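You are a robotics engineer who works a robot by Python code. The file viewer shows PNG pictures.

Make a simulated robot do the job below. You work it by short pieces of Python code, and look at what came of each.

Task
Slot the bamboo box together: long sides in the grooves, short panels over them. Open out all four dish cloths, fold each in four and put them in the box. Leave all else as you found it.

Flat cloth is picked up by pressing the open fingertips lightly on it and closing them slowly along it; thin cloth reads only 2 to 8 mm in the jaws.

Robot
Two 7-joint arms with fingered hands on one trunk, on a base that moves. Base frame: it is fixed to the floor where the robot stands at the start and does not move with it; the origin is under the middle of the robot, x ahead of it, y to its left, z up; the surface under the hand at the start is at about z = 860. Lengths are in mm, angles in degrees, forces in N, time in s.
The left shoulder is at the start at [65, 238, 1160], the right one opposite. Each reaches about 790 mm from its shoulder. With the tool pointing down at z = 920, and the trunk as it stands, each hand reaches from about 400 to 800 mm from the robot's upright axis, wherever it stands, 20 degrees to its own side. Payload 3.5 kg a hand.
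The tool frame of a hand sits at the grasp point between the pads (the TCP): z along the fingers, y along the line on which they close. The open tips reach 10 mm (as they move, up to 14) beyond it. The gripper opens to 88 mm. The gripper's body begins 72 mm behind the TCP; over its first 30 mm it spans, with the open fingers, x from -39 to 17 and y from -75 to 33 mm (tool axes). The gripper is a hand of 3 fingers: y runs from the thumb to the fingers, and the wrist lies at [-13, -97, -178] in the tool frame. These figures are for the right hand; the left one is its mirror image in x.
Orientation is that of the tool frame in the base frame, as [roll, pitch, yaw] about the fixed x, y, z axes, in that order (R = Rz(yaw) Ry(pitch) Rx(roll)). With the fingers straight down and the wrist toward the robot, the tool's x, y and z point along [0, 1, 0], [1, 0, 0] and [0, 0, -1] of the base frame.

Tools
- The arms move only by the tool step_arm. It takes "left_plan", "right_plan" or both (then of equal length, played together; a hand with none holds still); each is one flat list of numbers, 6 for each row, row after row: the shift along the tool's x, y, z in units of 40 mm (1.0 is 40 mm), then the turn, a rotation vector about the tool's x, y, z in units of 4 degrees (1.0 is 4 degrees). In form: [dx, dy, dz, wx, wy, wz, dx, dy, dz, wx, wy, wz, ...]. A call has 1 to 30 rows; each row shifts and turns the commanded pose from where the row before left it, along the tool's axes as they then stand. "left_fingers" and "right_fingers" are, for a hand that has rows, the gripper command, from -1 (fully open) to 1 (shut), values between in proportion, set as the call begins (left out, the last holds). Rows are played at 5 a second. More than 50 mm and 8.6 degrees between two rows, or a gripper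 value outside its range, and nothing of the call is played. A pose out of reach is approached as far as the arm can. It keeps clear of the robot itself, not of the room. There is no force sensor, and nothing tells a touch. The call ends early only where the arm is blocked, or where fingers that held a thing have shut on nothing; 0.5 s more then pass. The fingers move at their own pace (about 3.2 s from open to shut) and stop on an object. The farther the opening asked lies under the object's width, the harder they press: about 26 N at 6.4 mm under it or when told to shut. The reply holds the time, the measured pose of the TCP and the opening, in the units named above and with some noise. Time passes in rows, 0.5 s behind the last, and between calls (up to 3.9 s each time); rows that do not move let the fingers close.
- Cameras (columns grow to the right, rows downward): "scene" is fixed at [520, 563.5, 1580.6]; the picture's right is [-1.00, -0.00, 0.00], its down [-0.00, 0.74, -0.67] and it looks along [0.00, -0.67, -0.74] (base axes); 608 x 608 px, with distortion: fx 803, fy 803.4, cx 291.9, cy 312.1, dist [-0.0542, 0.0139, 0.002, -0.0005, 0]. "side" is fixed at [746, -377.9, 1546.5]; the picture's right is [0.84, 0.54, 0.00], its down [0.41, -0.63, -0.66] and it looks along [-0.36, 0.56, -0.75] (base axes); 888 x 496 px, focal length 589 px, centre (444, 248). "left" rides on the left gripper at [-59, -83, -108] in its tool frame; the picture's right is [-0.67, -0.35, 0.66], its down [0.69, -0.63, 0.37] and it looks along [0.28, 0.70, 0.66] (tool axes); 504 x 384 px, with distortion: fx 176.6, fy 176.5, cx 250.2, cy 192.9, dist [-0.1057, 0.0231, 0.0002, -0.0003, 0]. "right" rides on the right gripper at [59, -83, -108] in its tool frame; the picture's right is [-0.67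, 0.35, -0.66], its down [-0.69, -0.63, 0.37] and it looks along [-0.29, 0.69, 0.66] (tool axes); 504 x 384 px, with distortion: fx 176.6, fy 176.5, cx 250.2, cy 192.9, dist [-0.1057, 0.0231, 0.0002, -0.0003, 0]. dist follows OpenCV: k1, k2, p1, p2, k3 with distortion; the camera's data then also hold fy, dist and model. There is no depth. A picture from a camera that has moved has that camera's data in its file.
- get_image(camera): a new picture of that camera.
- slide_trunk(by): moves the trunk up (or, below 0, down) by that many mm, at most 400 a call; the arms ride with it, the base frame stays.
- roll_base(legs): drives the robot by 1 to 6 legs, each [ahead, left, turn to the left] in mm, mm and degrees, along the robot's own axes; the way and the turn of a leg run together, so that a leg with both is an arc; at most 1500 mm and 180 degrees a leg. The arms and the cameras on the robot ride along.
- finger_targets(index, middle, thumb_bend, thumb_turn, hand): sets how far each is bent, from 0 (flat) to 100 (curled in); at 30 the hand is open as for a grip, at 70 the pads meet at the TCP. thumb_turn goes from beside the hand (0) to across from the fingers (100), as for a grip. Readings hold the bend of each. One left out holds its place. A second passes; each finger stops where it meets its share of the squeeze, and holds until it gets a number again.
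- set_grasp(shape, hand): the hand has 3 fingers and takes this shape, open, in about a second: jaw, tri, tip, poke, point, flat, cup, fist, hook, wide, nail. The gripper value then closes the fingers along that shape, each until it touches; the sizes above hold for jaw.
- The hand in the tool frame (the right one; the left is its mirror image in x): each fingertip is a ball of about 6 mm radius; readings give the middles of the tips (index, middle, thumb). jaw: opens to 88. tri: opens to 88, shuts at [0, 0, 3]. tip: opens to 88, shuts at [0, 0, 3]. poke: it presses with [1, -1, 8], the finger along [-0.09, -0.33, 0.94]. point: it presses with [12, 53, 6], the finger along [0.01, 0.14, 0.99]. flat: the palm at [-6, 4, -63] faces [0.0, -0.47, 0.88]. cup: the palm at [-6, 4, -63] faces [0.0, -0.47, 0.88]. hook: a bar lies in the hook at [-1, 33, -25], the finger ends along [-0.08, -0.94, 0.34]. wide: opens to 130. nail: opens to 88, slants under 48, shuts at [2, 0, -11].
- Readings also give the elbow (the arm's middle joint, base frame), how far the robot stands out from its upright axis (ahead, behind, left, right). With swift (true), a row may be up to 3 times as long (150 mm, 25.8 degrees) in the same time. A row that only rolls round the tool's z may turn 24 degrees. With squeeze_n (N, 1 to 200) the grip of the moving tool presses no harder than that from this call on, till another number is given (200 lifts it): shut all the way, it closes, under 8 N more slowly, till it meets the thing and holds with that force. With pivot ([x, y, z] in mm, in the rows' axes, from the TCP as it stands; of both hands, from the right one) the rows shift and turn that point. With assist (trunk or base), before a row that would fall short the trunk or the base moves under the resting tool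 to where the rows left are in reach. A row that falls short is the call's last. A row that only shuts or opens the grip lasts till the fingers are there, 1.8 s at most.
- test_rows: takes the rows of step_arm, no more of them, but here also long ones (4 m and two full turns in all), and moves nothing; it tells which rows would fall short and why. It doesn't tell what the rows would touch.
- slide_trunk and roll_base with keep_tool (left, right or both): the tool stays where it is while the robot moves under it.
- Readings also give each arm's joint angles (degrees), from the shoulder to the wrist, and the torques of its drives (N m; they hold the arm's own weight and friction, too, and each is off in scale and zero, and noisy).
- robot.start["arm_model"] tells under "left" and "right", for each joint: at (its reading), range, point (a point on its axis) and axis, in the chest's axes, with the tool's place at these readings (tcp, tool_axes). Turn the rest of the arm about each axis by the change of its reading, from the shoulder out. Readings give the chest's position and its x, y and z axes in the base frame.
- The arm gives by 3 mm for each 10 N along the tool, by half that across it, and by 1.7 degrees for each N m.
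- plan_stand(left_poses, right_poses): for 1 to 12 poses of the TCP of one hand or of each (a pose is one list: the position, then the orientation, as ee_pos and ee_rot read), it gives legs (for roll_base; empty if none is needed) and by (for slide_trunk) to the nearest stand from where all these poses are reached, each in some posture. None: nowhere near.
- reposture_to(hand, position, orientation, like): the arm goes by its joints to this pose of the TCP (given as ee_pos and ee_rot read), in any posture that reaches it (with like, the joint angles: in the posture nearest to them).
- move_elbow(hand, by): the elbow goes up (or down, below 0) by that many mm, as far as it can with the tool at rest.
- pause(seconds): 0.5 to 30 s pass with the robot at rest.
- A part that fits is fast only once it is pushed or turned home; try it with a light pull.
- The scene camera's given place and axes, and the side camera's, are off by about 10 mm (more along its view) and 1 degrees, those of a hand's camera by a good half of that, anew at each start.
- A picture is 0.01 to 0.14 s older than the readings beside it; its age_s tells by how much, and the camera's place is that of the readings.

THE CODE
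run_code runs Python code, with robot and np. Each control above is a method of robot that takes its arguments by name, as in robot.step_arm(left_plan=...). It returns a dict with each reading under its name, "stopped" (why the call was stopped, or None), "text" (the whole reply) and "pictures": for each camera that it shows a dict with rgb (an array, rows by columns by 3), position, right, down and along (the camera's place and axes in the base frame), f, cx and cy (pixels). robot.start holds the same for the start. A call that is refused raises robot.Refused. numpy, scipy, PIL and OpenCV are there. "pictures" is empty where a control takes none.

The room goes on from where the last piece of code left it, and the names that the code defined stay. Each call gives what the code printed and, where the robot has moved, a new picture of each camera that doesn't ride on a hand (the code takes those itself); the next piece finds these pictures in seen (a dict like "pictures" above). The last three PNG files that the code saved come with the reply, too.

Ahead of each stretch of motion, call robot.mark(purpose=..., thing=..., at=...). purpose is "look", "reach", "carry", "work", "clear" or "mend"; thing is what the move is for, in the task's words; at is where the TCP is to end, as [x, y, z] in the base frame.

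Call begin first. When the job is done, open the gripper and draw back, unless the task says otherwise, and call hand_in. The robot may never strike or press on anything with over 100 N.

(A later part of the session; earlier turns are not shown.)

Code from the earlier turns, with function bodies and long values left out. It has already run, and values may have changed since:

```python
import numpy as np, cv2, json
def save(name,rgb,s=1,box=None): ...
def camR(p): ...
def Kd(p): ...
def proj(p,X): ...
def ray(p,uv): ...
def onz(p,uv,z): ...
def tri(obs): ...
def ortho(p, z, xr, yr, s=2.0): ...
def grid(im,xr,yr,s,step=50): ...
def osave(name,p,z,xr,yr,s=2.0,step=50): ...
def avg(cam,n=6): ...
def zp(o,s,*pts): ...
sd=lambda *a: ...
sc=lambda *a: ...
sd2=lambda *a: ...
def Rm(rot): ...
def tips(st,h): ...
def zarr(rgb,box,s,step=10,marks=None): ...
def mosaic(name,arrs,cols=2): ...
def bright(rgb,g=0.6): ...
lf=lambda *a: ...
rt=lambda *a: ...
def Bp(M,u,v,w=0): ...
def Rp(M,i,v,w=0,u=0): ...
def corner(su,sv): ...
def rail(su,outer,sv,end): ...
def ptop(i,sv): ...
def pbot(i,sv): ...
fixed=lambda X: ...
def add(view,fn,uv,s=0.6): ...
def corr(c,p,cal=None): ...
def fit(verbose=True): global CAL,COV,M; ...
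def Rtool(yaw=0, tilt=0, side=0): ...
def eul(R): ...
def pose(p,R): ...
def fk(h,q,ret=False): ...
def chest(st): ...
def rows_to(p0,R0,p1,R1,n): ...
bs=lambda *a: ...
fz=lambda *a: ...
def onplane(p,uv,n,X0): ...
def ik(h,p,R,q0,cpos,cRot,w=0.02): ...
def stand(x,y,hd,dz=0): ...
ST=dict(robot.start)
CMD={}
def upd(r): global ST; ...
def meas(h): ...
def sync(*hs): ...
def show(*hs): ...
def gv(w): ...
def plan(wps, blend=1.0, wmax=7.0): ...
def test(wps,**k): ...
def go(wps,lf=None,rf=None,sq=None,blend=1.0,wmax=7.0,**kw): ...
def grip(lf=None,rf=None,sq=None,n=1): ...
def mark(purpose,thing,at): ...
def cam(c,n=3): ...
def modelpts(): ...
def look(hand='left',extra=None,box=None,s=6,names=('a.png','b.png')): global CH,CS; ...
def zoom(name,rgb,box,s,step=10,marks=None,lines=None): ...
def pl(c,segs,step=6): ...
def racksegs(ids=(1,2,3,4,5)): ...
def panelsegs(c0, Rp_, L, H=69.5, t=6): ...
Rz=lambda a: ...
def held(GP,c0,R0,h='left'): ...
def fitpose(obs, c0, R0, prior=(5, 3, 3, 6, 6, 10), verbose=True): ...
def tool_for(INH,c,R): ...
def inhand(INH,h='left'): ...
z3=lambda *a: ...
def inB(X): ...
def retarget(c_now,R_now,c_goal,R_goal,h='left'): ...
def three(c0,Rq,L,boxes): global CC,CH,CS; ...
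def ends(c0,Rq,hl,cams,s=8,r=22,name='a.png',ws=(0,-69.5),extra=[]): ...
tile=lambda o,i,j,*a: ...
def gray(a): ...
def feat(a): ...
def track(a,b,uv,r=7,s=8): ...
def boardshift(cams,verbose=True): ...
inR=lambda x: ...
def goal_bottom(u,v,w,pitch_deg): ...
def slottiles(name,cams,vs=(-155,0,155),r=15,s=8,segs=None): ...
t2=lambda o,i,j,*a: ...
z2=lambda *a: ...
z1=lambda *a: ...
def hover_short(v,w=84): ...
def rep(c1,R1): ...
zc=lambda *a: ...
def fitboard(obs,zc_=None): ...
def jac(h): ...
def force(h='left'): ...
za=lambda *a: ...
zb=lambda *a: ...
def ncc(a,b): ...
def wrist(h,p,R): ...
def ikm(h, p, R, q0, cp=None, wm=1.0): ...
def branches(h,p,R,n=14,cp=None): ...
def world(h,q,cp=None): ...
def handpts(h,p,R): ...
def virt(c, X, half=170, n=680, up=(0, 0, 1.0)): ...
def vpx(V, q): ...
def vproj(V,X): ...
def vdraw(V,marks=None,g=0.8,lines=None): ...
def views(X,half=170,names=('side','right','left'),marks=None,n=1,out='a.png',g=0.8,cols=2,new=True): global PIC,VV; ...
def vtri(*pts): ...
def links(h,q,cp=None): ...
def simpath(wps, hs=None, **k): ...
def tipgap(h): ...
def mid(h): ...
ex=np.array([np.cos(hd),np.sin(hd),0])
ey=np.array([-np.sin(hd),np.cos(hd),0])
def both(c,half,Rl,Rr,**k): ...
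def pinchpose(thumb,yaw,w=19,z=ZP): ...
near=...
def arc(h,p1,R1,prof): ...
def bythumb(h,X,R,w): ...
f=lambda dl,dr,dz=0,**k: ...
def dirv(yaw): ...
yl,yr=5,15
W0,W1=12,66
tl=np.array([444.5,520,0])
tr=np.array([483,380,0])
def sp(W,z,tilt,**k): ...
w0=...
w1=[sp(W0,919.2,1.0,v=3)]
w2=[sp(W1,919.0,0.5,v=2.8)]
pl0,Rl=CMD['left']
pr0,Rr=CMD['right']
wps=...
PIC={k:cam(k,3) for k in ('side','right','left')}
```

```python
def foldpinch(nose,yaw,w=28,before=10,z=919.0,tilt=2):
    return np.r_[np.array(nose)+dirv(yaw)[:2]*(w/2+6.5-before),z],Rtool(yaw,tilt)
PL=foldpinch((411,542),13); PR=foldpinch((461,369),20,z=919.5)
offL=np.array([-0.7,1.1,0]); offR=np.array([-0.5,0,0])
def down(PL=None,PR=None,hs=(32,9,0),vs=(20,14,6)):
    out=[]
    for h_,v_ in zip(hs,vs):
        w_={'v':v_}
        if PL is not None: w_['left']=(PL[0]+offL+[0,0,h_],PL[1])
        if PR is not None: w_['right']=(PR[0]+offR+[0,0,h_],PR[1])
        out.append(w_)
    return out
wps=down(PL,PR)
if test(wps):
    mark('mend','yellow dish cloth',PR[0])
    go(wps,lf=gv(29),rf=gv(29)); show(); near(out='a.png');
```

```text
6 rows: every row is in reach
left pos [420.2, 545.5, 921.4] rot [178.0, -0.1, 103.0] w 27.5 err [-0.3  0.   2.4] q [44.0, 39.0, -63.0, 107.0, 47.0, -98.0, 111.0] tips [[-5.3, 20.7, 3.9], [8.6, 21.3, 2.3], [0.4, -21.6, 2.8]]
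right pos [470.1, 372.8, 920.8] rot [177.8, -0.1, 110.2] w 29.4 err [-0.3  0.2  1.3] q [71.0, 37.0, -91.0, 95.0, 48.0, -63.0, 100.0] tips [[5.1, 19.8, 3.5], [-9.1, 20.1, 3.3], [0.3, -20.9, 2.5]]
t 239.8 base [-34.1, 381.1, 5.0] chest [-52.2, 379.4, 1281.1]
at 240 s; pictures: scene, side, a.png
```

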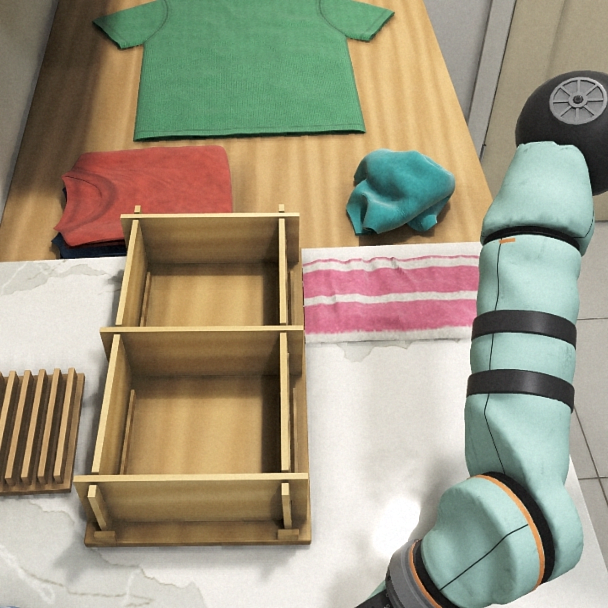

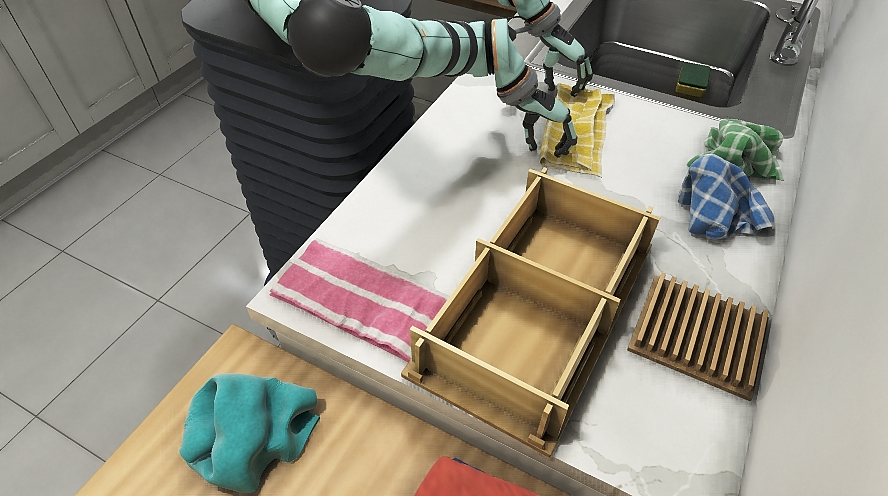

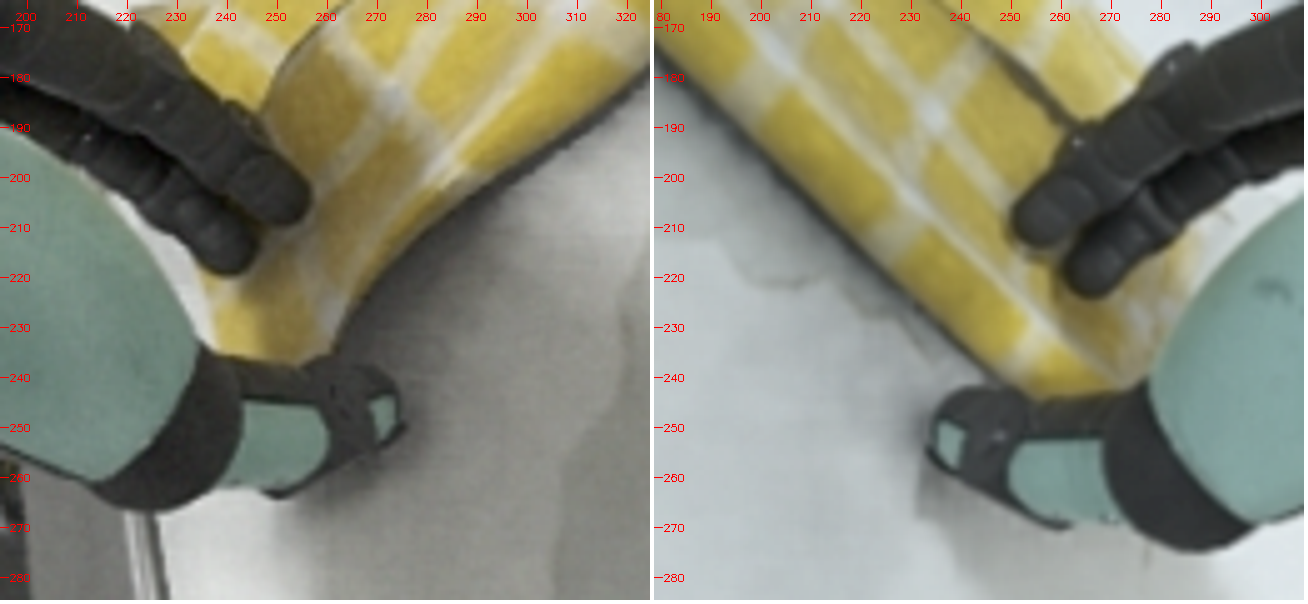

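```python
grip(lf=1,rf=1,sq=7); print(tipgap('left'),tipgap('right'))
if max(tipgap('left'),tipgap('right'))>17: grip(lf=1,rf=1,sq=7,n=3); print(tipgap('left'),tipgap('right'))
near(out='a.png'); show()
```

```text
13.3 10.8
left pos [419.9, 545.4, 921.7] rot [178.0, -0.1, 103.0] w 0.0 err [-0.6 -0.1  2.7] q [44.0, 39.0, -62.0, 107.0, 47.0, -98.0, 111.0] tips [[-6.4, 0.8, 3.2], [10.0, 4.2, 3.7], [0.6, -10.8, 2.9]]
right pos [469.5, 372.5, 921.5] rot [177.9, -0.1, 110.2] w 0.0 err [-0.9 -0.1  2. ] q [71.0, 37.0, -91.0, 95.0, 48.0, -63.0, 100.0] tips [[4.7, 4.2, 3.1], [-10.3, 0.8, 3.0], [0.1, -8.3, 4.2]]
t 241.8 base [-34.1, 381.1, 5.0] chest [-53.2, 379.5, 1281.0]
at 242 s; pictures: scene, side, a.png
```

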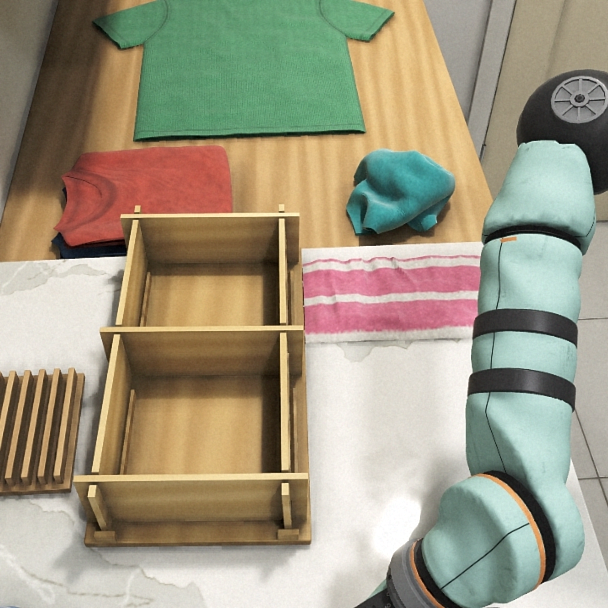

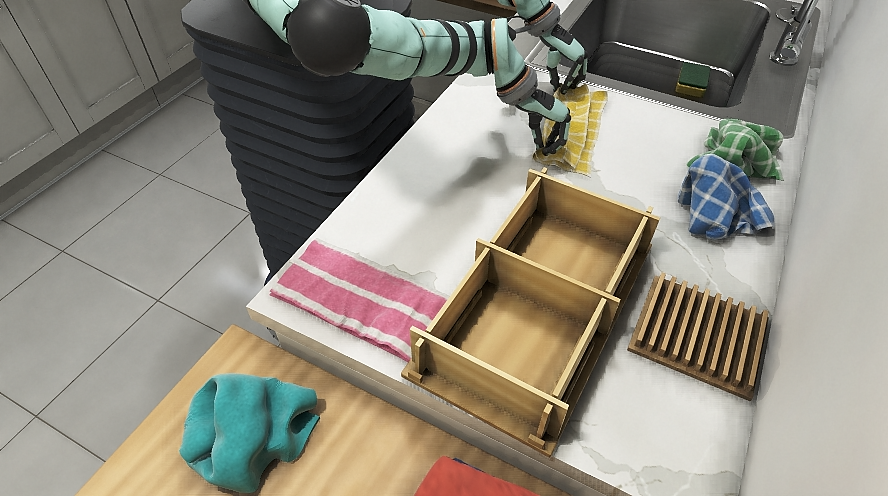

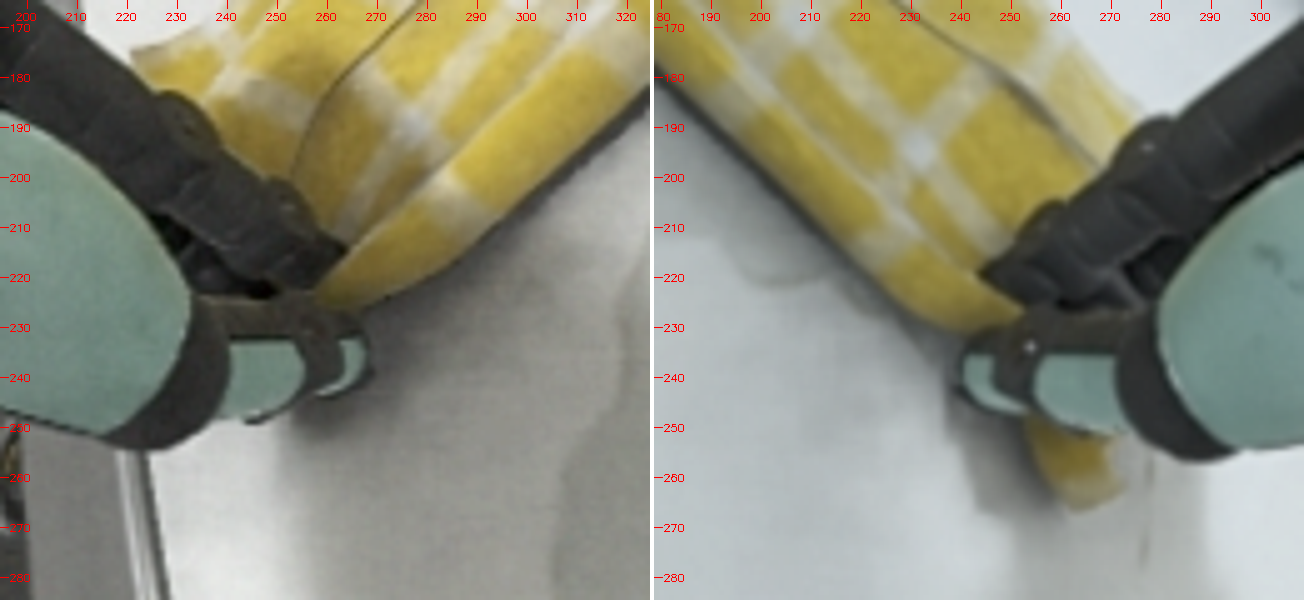

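```python
pl0,Rl=CMD['left']; pr0,Rr=CMD['right']; c0=(pl0+pr0)/2; half=np.linalg.norm((pl0-pr0)[:2])/2; print(half)
def line(c,head,half,Rl,Rr,**k): return dict(left=(np.array(c)+half*dirv(head),Rl),right=(np.array(c)-half*dirv(head),Rr),**k)
wps=[line(c0+[1,0,12],106,half,Rl,Rr,v=8),line(c0+[30,0,85],101,half+1,Rtool(8,4),Rtool(15,4),v=22),line([505,450,1075],95,half+2,Rtool(3,5),Rtool(8,5),v=22)]
if test(wps):
    go(wps); show(); print(tipgap('left'),tipgap('right'))
    views([505,450,1010],140,n=2)
```

```text
89.95543384903526
10 rows: every row is in reach
left pos [496.5, 541.0, 1075.6] rot [175.2, 0.0, 92.8] w 0.0 err [-0.5 -0.6  0.6] q [61.0, 43.0, -53.0, 104.0, 66.0, -98.0, 93.0] tips [[-6.4, 0.8, 3.2], [9.1, 4.5, 3.3], [-0.1, -10.6, 3.2]]
right pos [512.7, 358.8, 1075.4] rot [175.3, 0.0, 98.3] w 0.0 err [-0.3  0.4  0.4] q [87.0, 45.0, -86.0, 101.0, 71.0, -79.0, 107.0] tips [[4.7, 4.2, 3.1], [-10.3, 0.8, 3.0], [0.4, -6.4, 4.4]]
t 244.4 base [-34.1, 381.1, 5.0] chest [-50.6, 379.7, 1279.9]
13.2 8.9
at 245 s; pictures: scene, side, a.png
```

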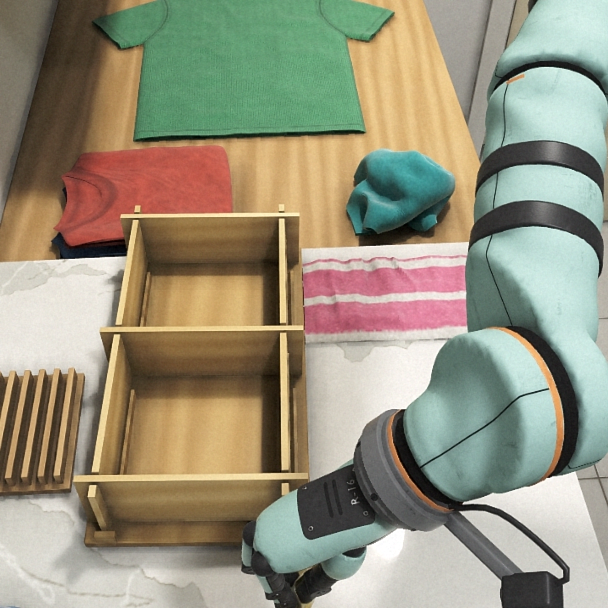

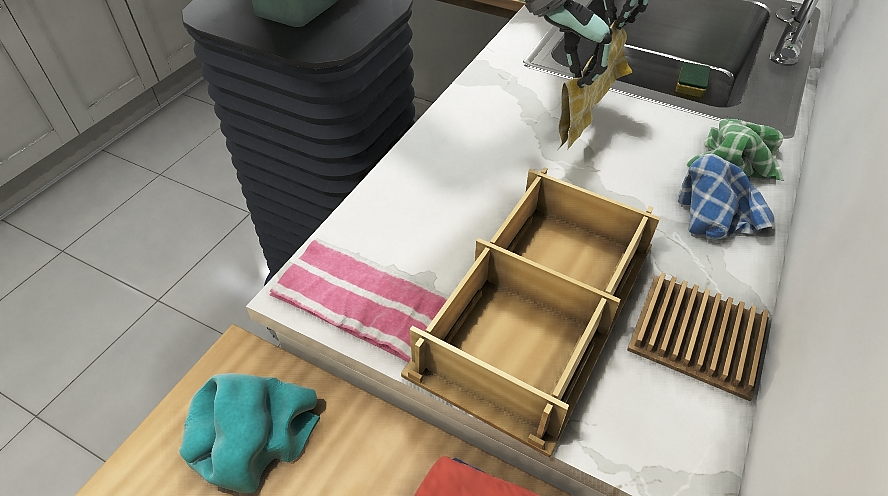

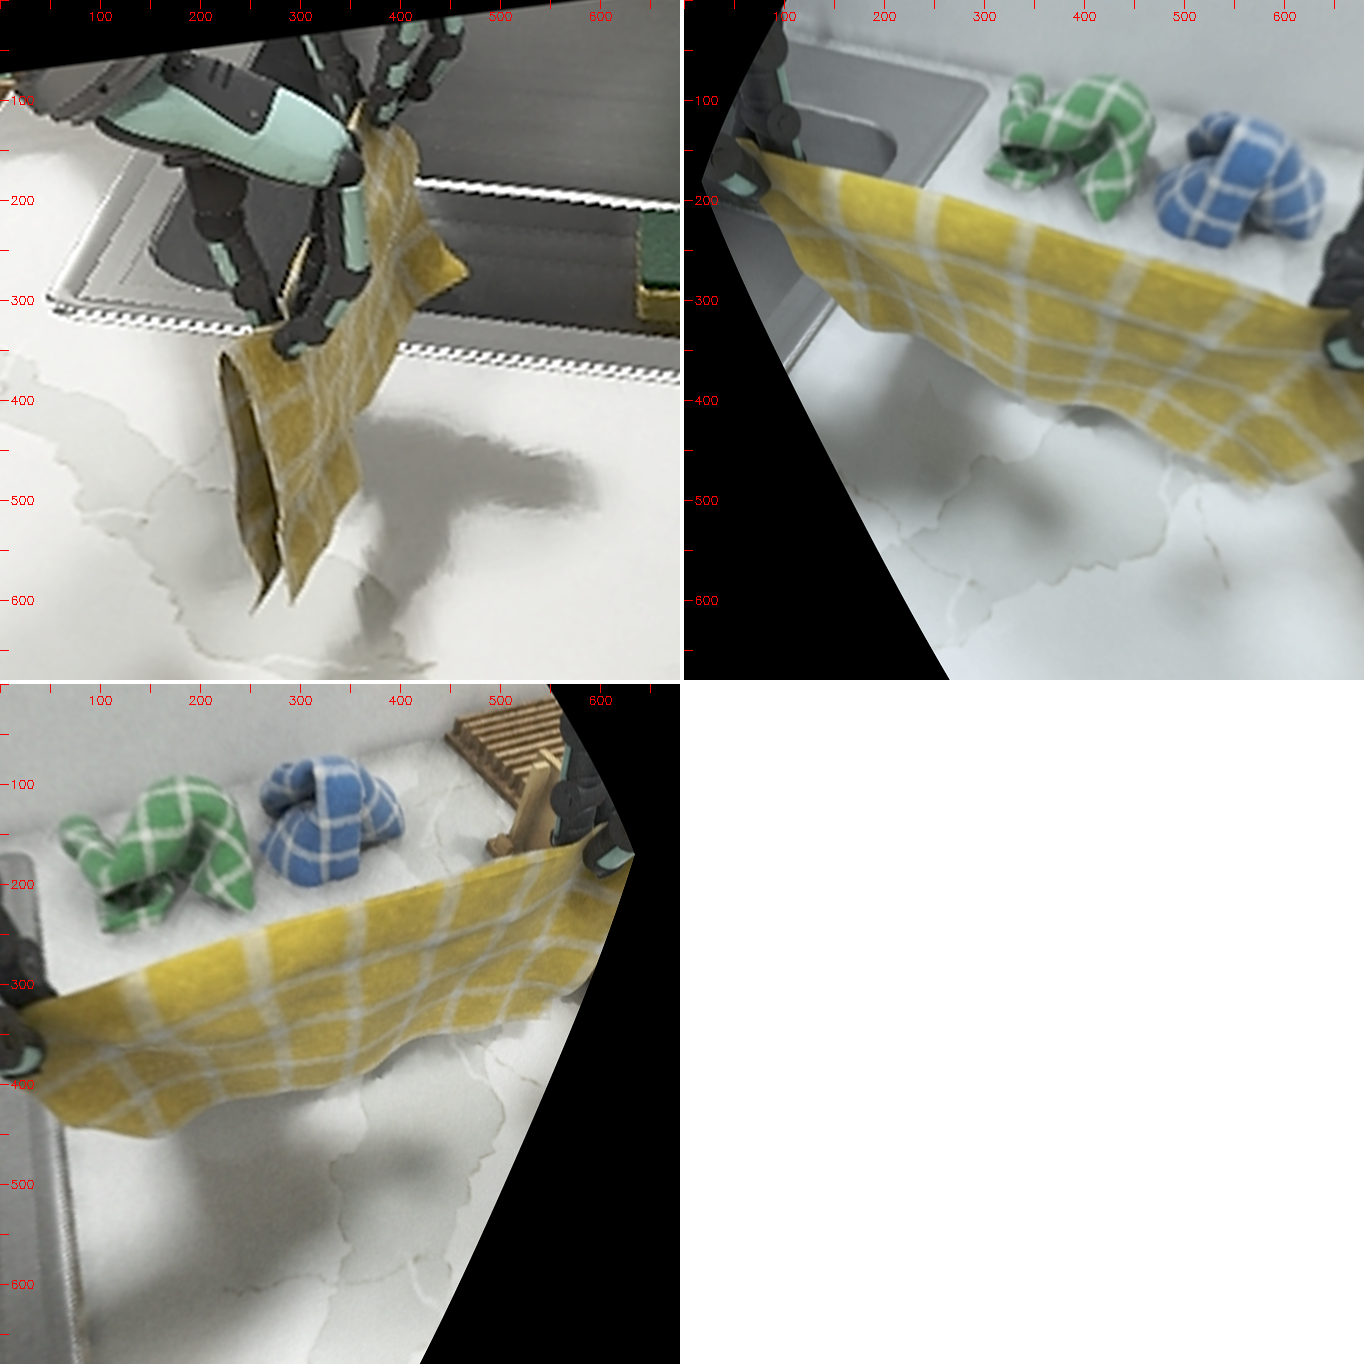

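```python
h2=half+2
wps=[line([506,450,1032],95,h2,Rtool(3,8),Rtool(8,8),v=22),line([462,446,1008],95,h2,Rtool(3,12),Rtool(8,12),v=20),line([392,440,940],95,h2,Rtool(3,22),Rtool(8,22),v=22),line([380,439,926.5],95,h2,Rtool(3,24),Rtool(8,24),v=12)]
if test(wps):
    mark('carry','yellow dish cloth',wps[-1]['right'][0])
    go(wps); show(); print(tipgap('left'),tipgap('right'))
    views([440,445,915],140,n=2)
```

```text
12 rows: every row is in reach
left pos [371.5, 530.3, 927.3] rot [155.9, 0.1, 93.2] w 0.0 err [-0.5 -0.3  0.8] q [32.0, 42.0, -70.0, 121.0, 8.0, -93.0, 114.0] tips [[-5.3, 2.3, 3.0], [9.0, 4.6, 2.7], [-0.1, -10.6, 3.2]]
right pos [387.7, 347.4, 926.8] rot [156.0, 0.0, 98.0] w 0.0 err [-0.3  0.   0.3] q [60.0, 37.0, -98.0, 117.0, 25.0, -106.0, 144.0] tips [[4.7, 4.2, 3.1], [-10.3, 0.8, 3.0], [0.4, -6.4, 4.4]]
t 248.0 base [-34.1, 381.1, 5.0] chest [-52.3, 379.7, 1280.8]
14.0 8.9
at 248 s; pictures: scene, side, a.png
```

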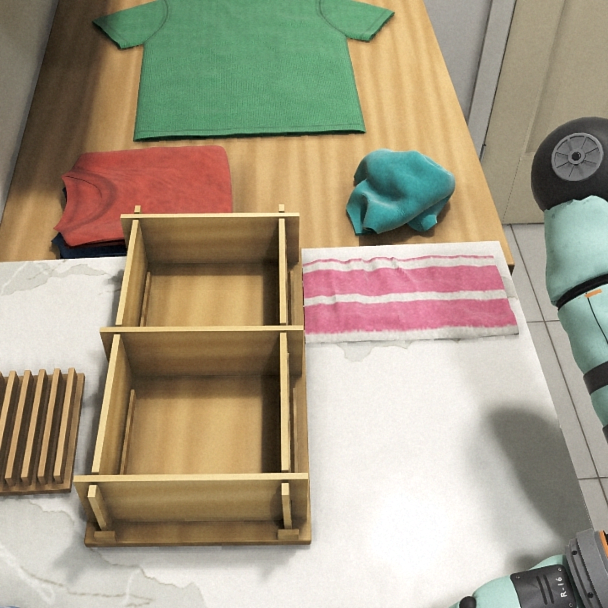

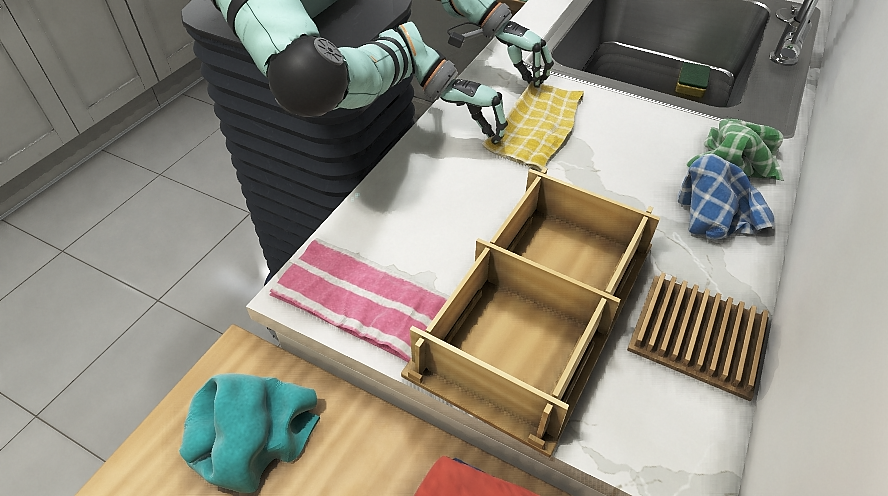

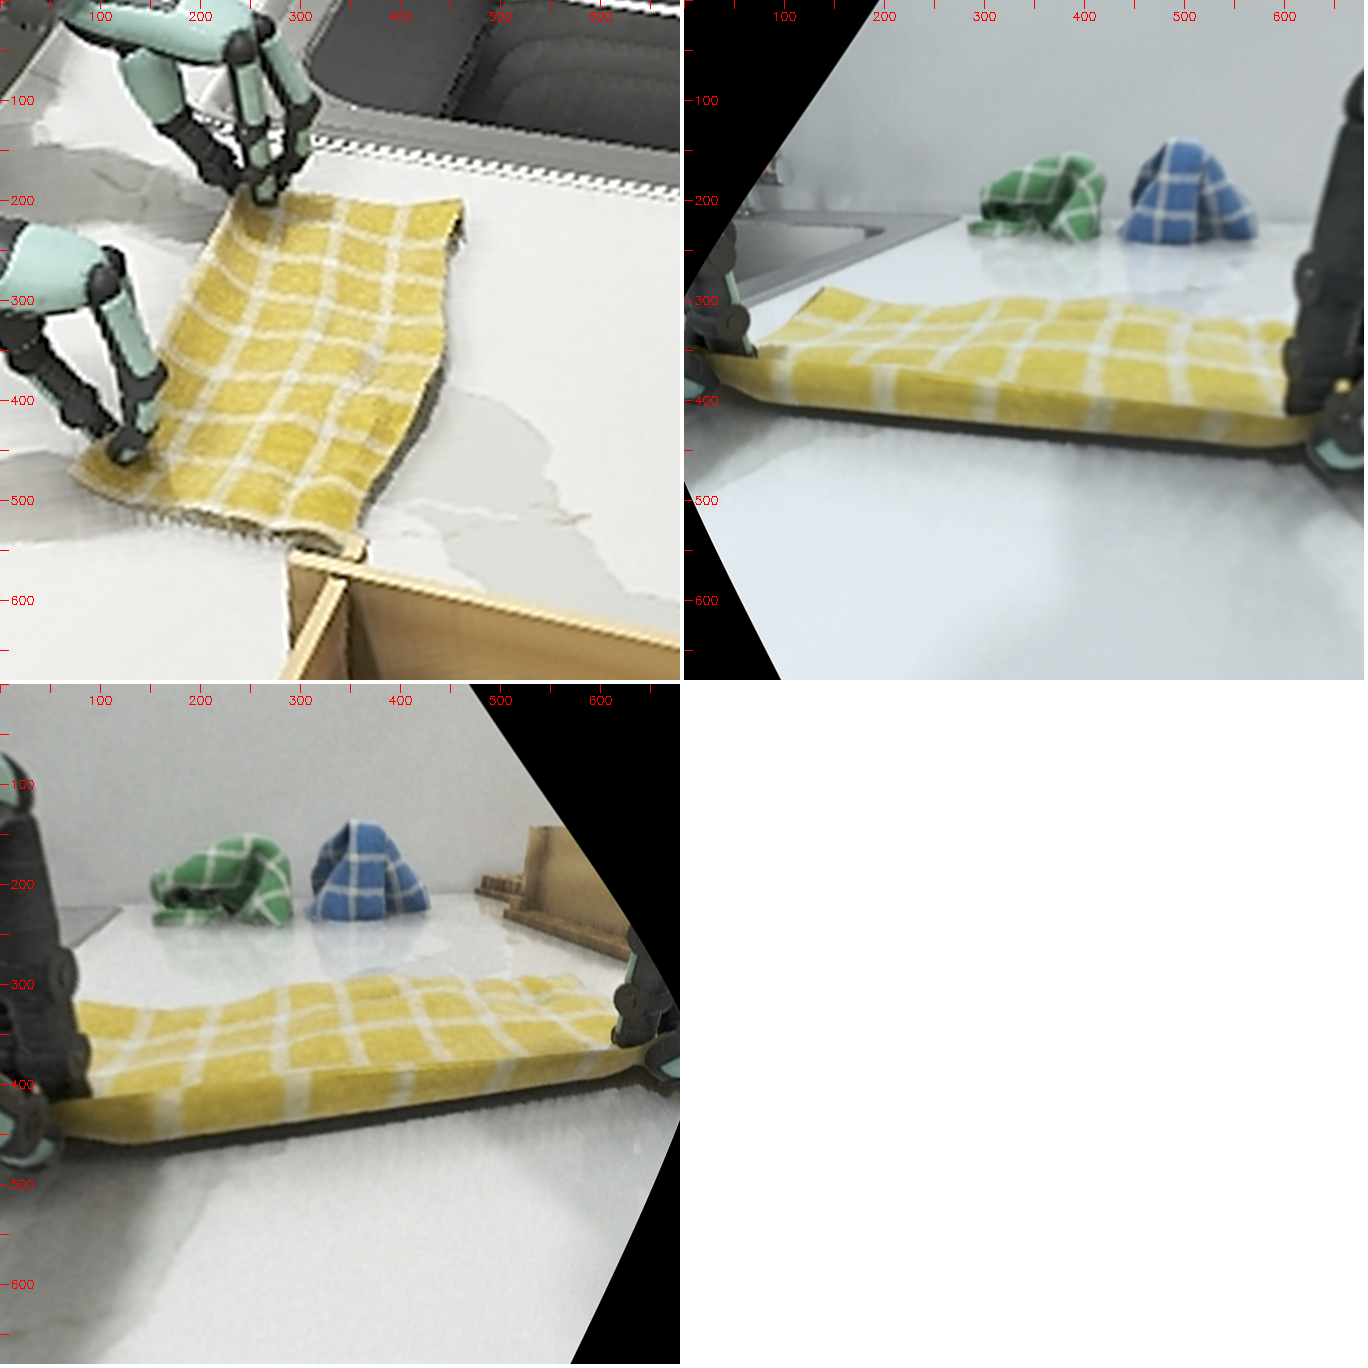

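```python
pl0,Rl=CMD['left']; pr0,Rr=CMD['right']
wps=[{'left':(pl0-3*ex+[0,0,2],Rl),'right':(pr0-3*ex+[0,0,2],Rr),'hold':2},
     {'left':(pl0-20*ex+[0,0,12],Rl),'right':(pr0-20*ex+[0,0,12],Rr),'v':12},
     {'left':(pl0-18*ex+15*ey+[0,0,50],Rtool(-5,15)),'right':(pr0-10*ex+5*ey+[0,0,50],Rtool(20,15)),'v':22},
     {'left':([400,610,1040],Rtool(-35,0)),'right':([425,443,1000],Rtool(95,0)),'v':30,'w':8}]
simpath(wps)
if test(wps+[{'right':([425,443,919],Rtool(95,0))},{'right':([470,400,1080],Rtool(70,0))},{'right':([560,154,1080],Rtool(2,0))}]):
    mark('clear','yellow dish cloth',wps[-1]['right'][0])
    go(wps,lf=gv(40),rf=gv(50)); show()
    PIC={k:cam(k,3) for k in ('side','right','left')}
    mosaic('c.png',[grid(ortho(PIC[k],914,(340,520),(310,590),2.5),(340,520),(310,590),2.5,20) for k in ('left','right','side')])
```

```text
left lowest elbow [ 110.  804. 1084.] min wrist z 1050.0 max err 0.0 end q [ 60.  72. -67. 116.  82. -53.  38.]
right lowest elbow [ 279.   51. 1160.] min wrist z 1050.0 max err 0.0 end q [ 110.   23. -134.   82.   12.   29.   75.]
33 rows: every row is in reach
left pos [398.8, 610.1, 1040.4] rot [179.8, 0.1, 54.9] w 40.2 err [-1.2  0.1  0.4] q [64.0, 74.0, -72.0, 118.0, 80.0, -50.0, 40.0] tips [[-4.9, 25.8, 3.0], [9.1, 26.2, 4.1], [0.4, -27.5, 3.2]]
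right pos [424.2, 443.1, 1000.5] rot [179.9, 0.0, -174.8] w 51.8 err [-0.8  0.1  0.5] q [113.0, 21.0, -138.0, 84.0, 24.0, 30.0, 66.0] tips [[5.1, 31.3, 3.3], [-9.7, 30.5, 2.3], [-0.2, -32.5, 2.6]]
t 253.6 base [-34.1, 381.1, 5.0] chest [-51.2, 381.0, 1280.3]
at 254 s; pictures: scene, side, c.png
```

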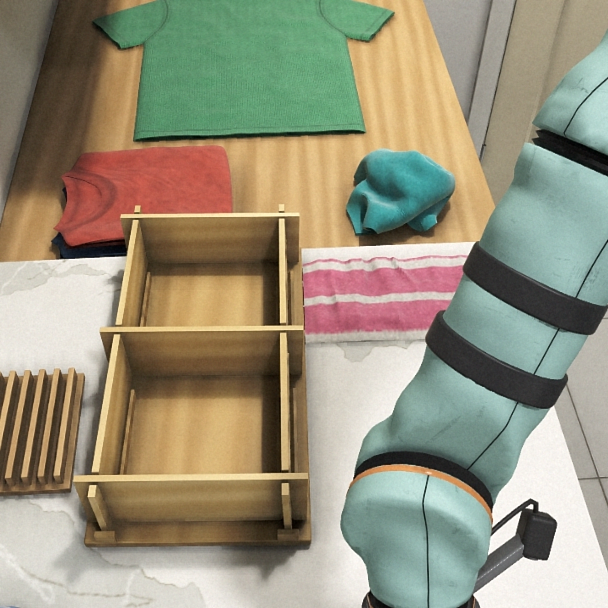

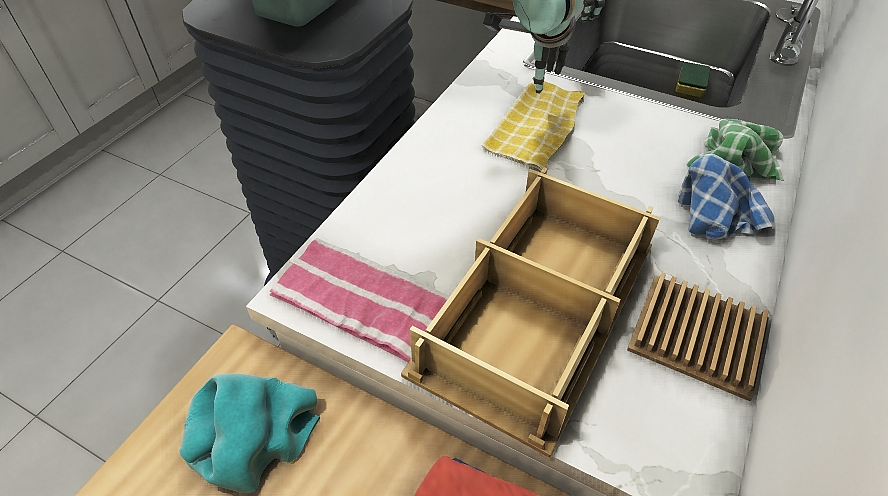

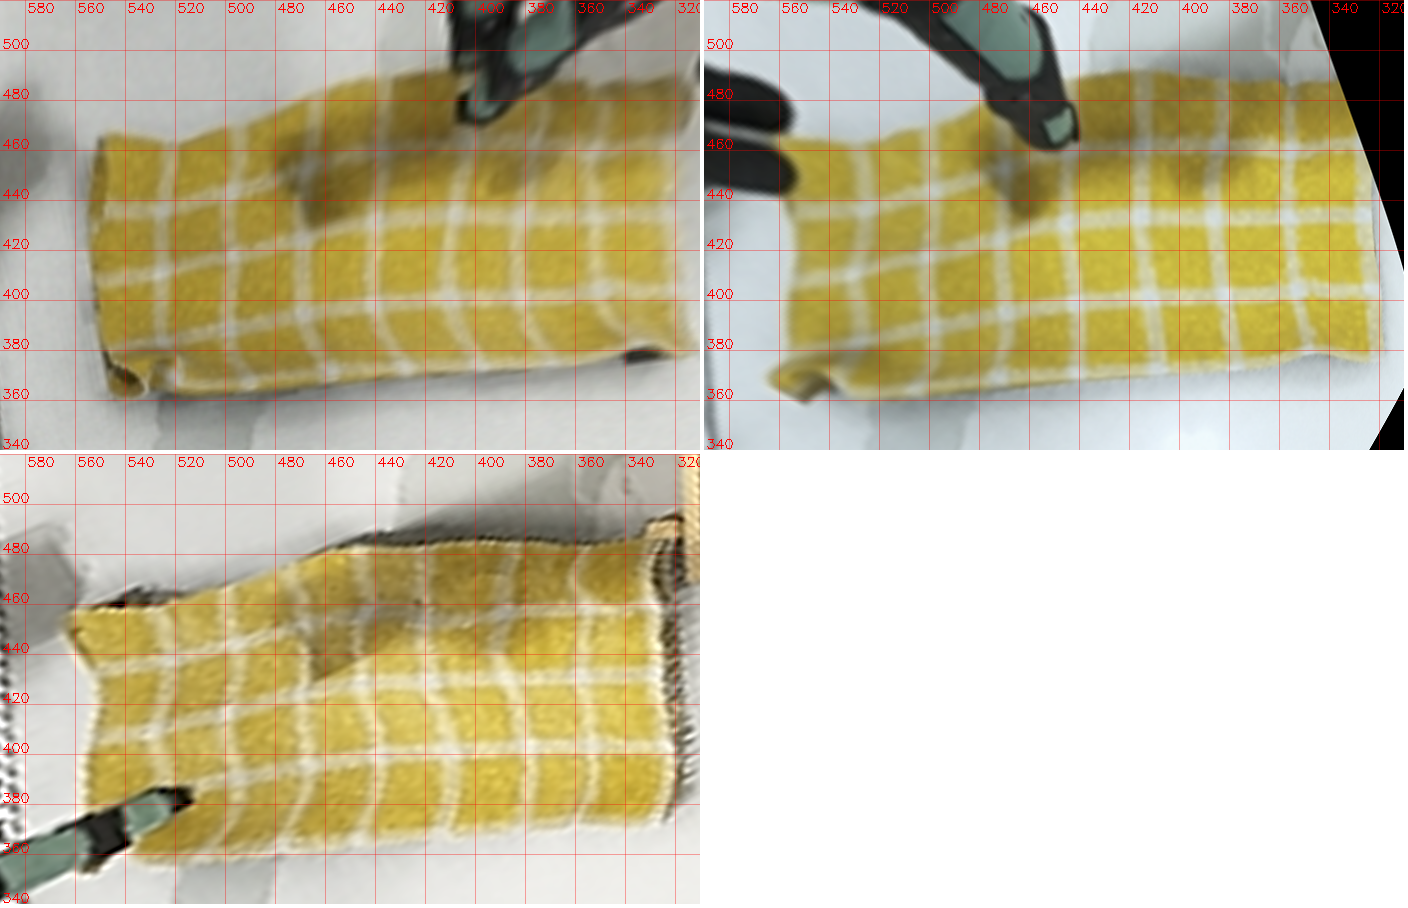

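```python
PR=(np.array([421,438.5,919.0]),Rtool(95,0))
mark('reach','yellow dish cloth',PR[0])
go(down(None,PR,hs=(10,0),vs=(22,6))); show('right')
def close(hs,sq=7):
    kw={('lf' if h=='left' else 'rf'):1 for h in hs}
    grip(sq=sq,**kw)
    for k in range(3):
        g=[tipgap(h) for h in hs]; print('gap',g,ST['time_s'])
        if max(g)<17.5: break
        grip(sq=sq,n=2,**kw)
mark('work','yellow dish cloth',PR[0])
close(['right']); show('right')
views([425,438,920],110,n=2)
```

```text
right pos [419.8, 439.0, 920.9] rot [179.9, 0.1, -174.9] w 51.8 err [-0.7  0.5  1.9] q [101.0, 18.0, -136.0, 76.0, 23.0, 25.0, 62.0] tips [[5.1, 31.3, 3.3], [-9.7, 30.5, 2.3], [-0.2, -32.5, 2.6]]
t 255.2 base [-34.1, 381.1, 5.0] chest [-51.9, 380.7, 1280.4]
gap [13.2] 258.0
right pos [419.8, 439.6, 922.0] rot [179.9, 0.1, -174.8] w 0.0 err [-0.7  1.1  3. ] q [101.0, 18.0, -136.0, 76.0, 23.0, 25.0, 62.0] tips [[5.3, 2.1, 3.1], [-9.3, 1.3, 4.5], [-1.3, -11.5, 3.6]]
t 258.0 base [-34.1, 381.1, 5.0] chest [-52.1, 381.0, 1280.3]
at 258 s; pictures: scene, side, a.png
```

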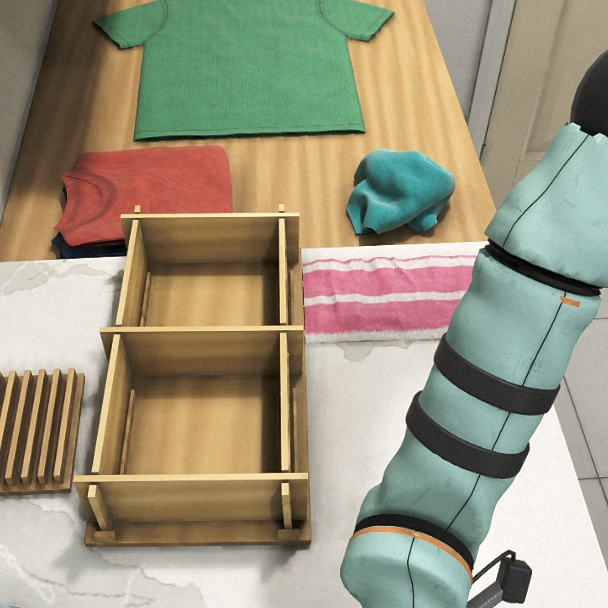

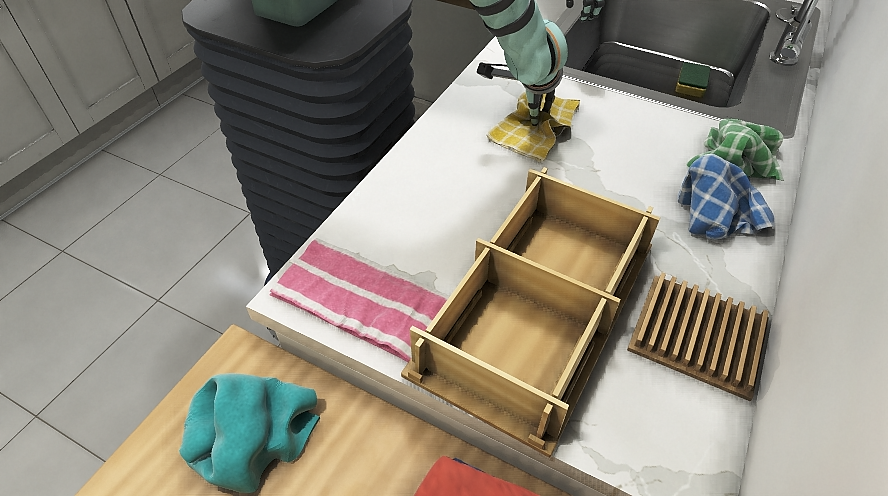

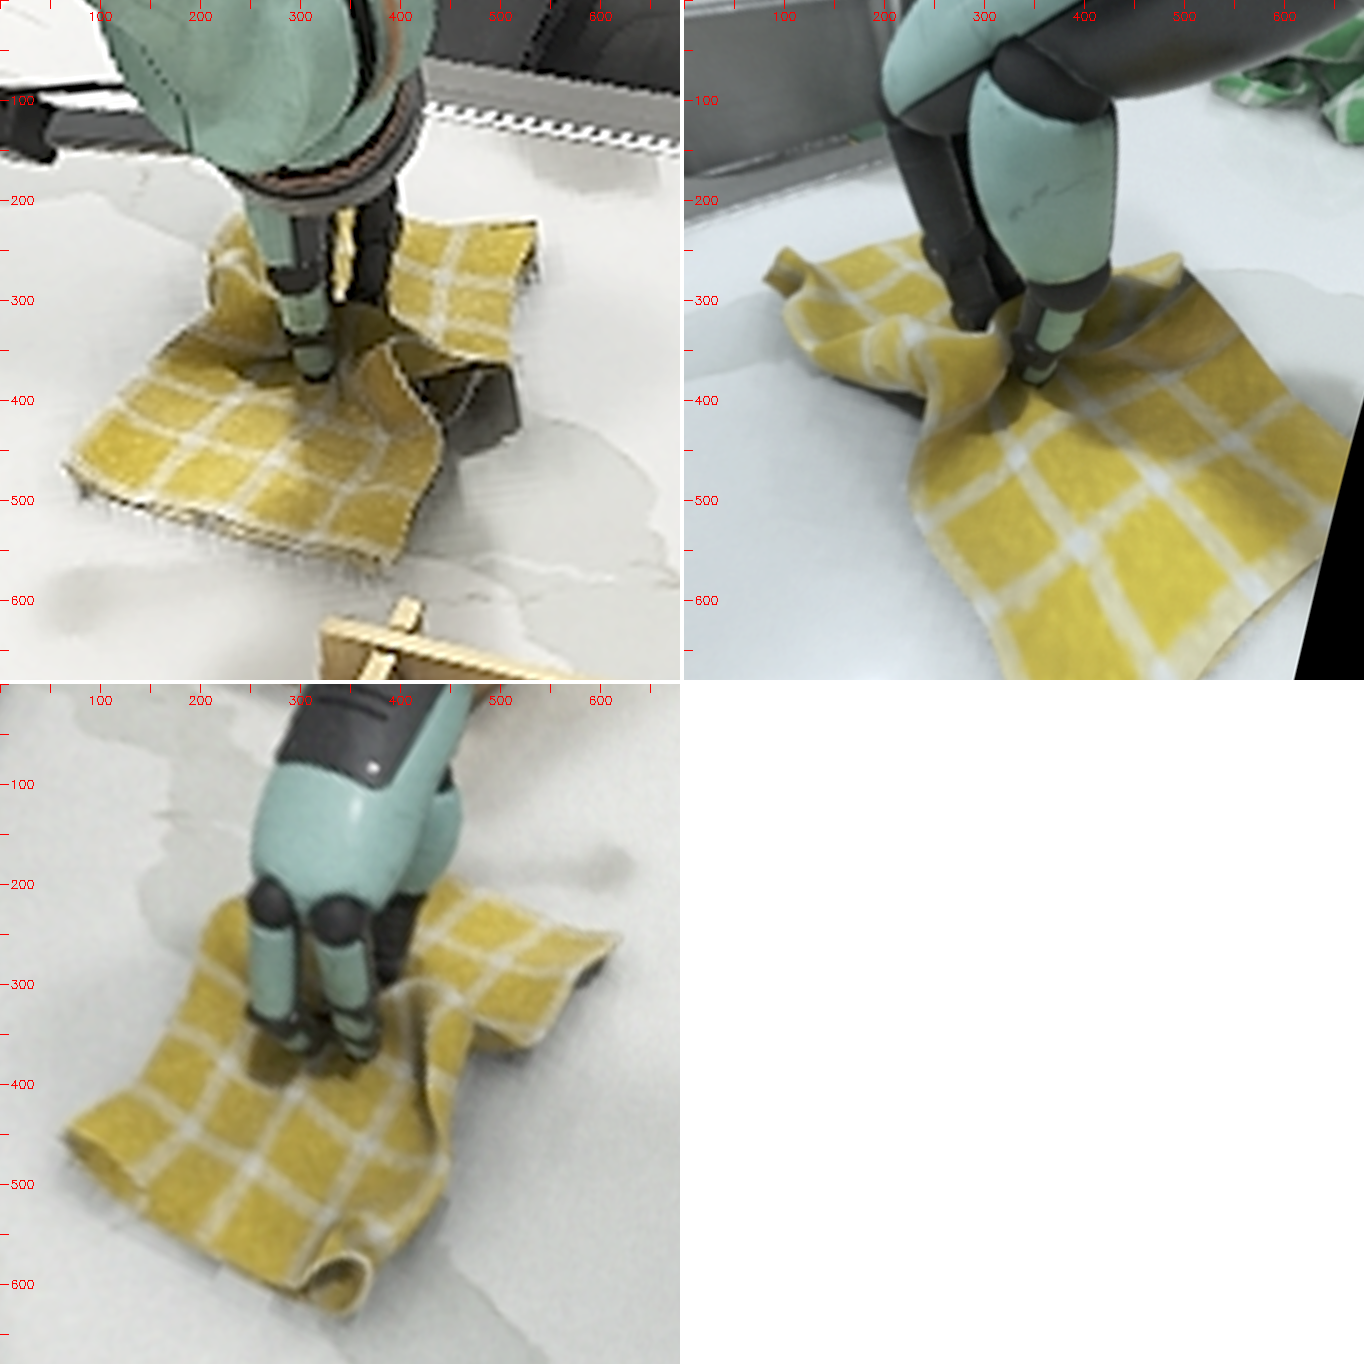

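```python
p0,R0=CMD['right']
wps=[{'right':(p0+[0,0,15],R0),'v':8},{'right':(p0+[0,0,100],R0),'v':22},{'right':(p0+[12,-25,150],Rtool(80,0)),'v':22}]
mark('work','yellow dish cloth',wps[-1]['right'][0])
go(wps); show('right'); print(tipgap('right'))
views(p0+[12,-25,95],110,n=2)
```

```text
right pos [431.6, 413.1, 1069.8] rot [-180.0, -0.1, 169.9] w 0.0 err [-0.9 -0.4  0.8] q [124.0, 30.0, -140.0, 96.0, 31.0, 21.0, 76.0] tips [[4.2, 1.7, 3.3], [-10.3, 2.4, 4.5], [-1.3, -11.3, 3.2]]
t 260.7 base [-34.1, 381.1, 5.0] chest [-51.4, 380.8, 1280.3]
13.4
at 261 s; pictures: scene, side, a.png
```

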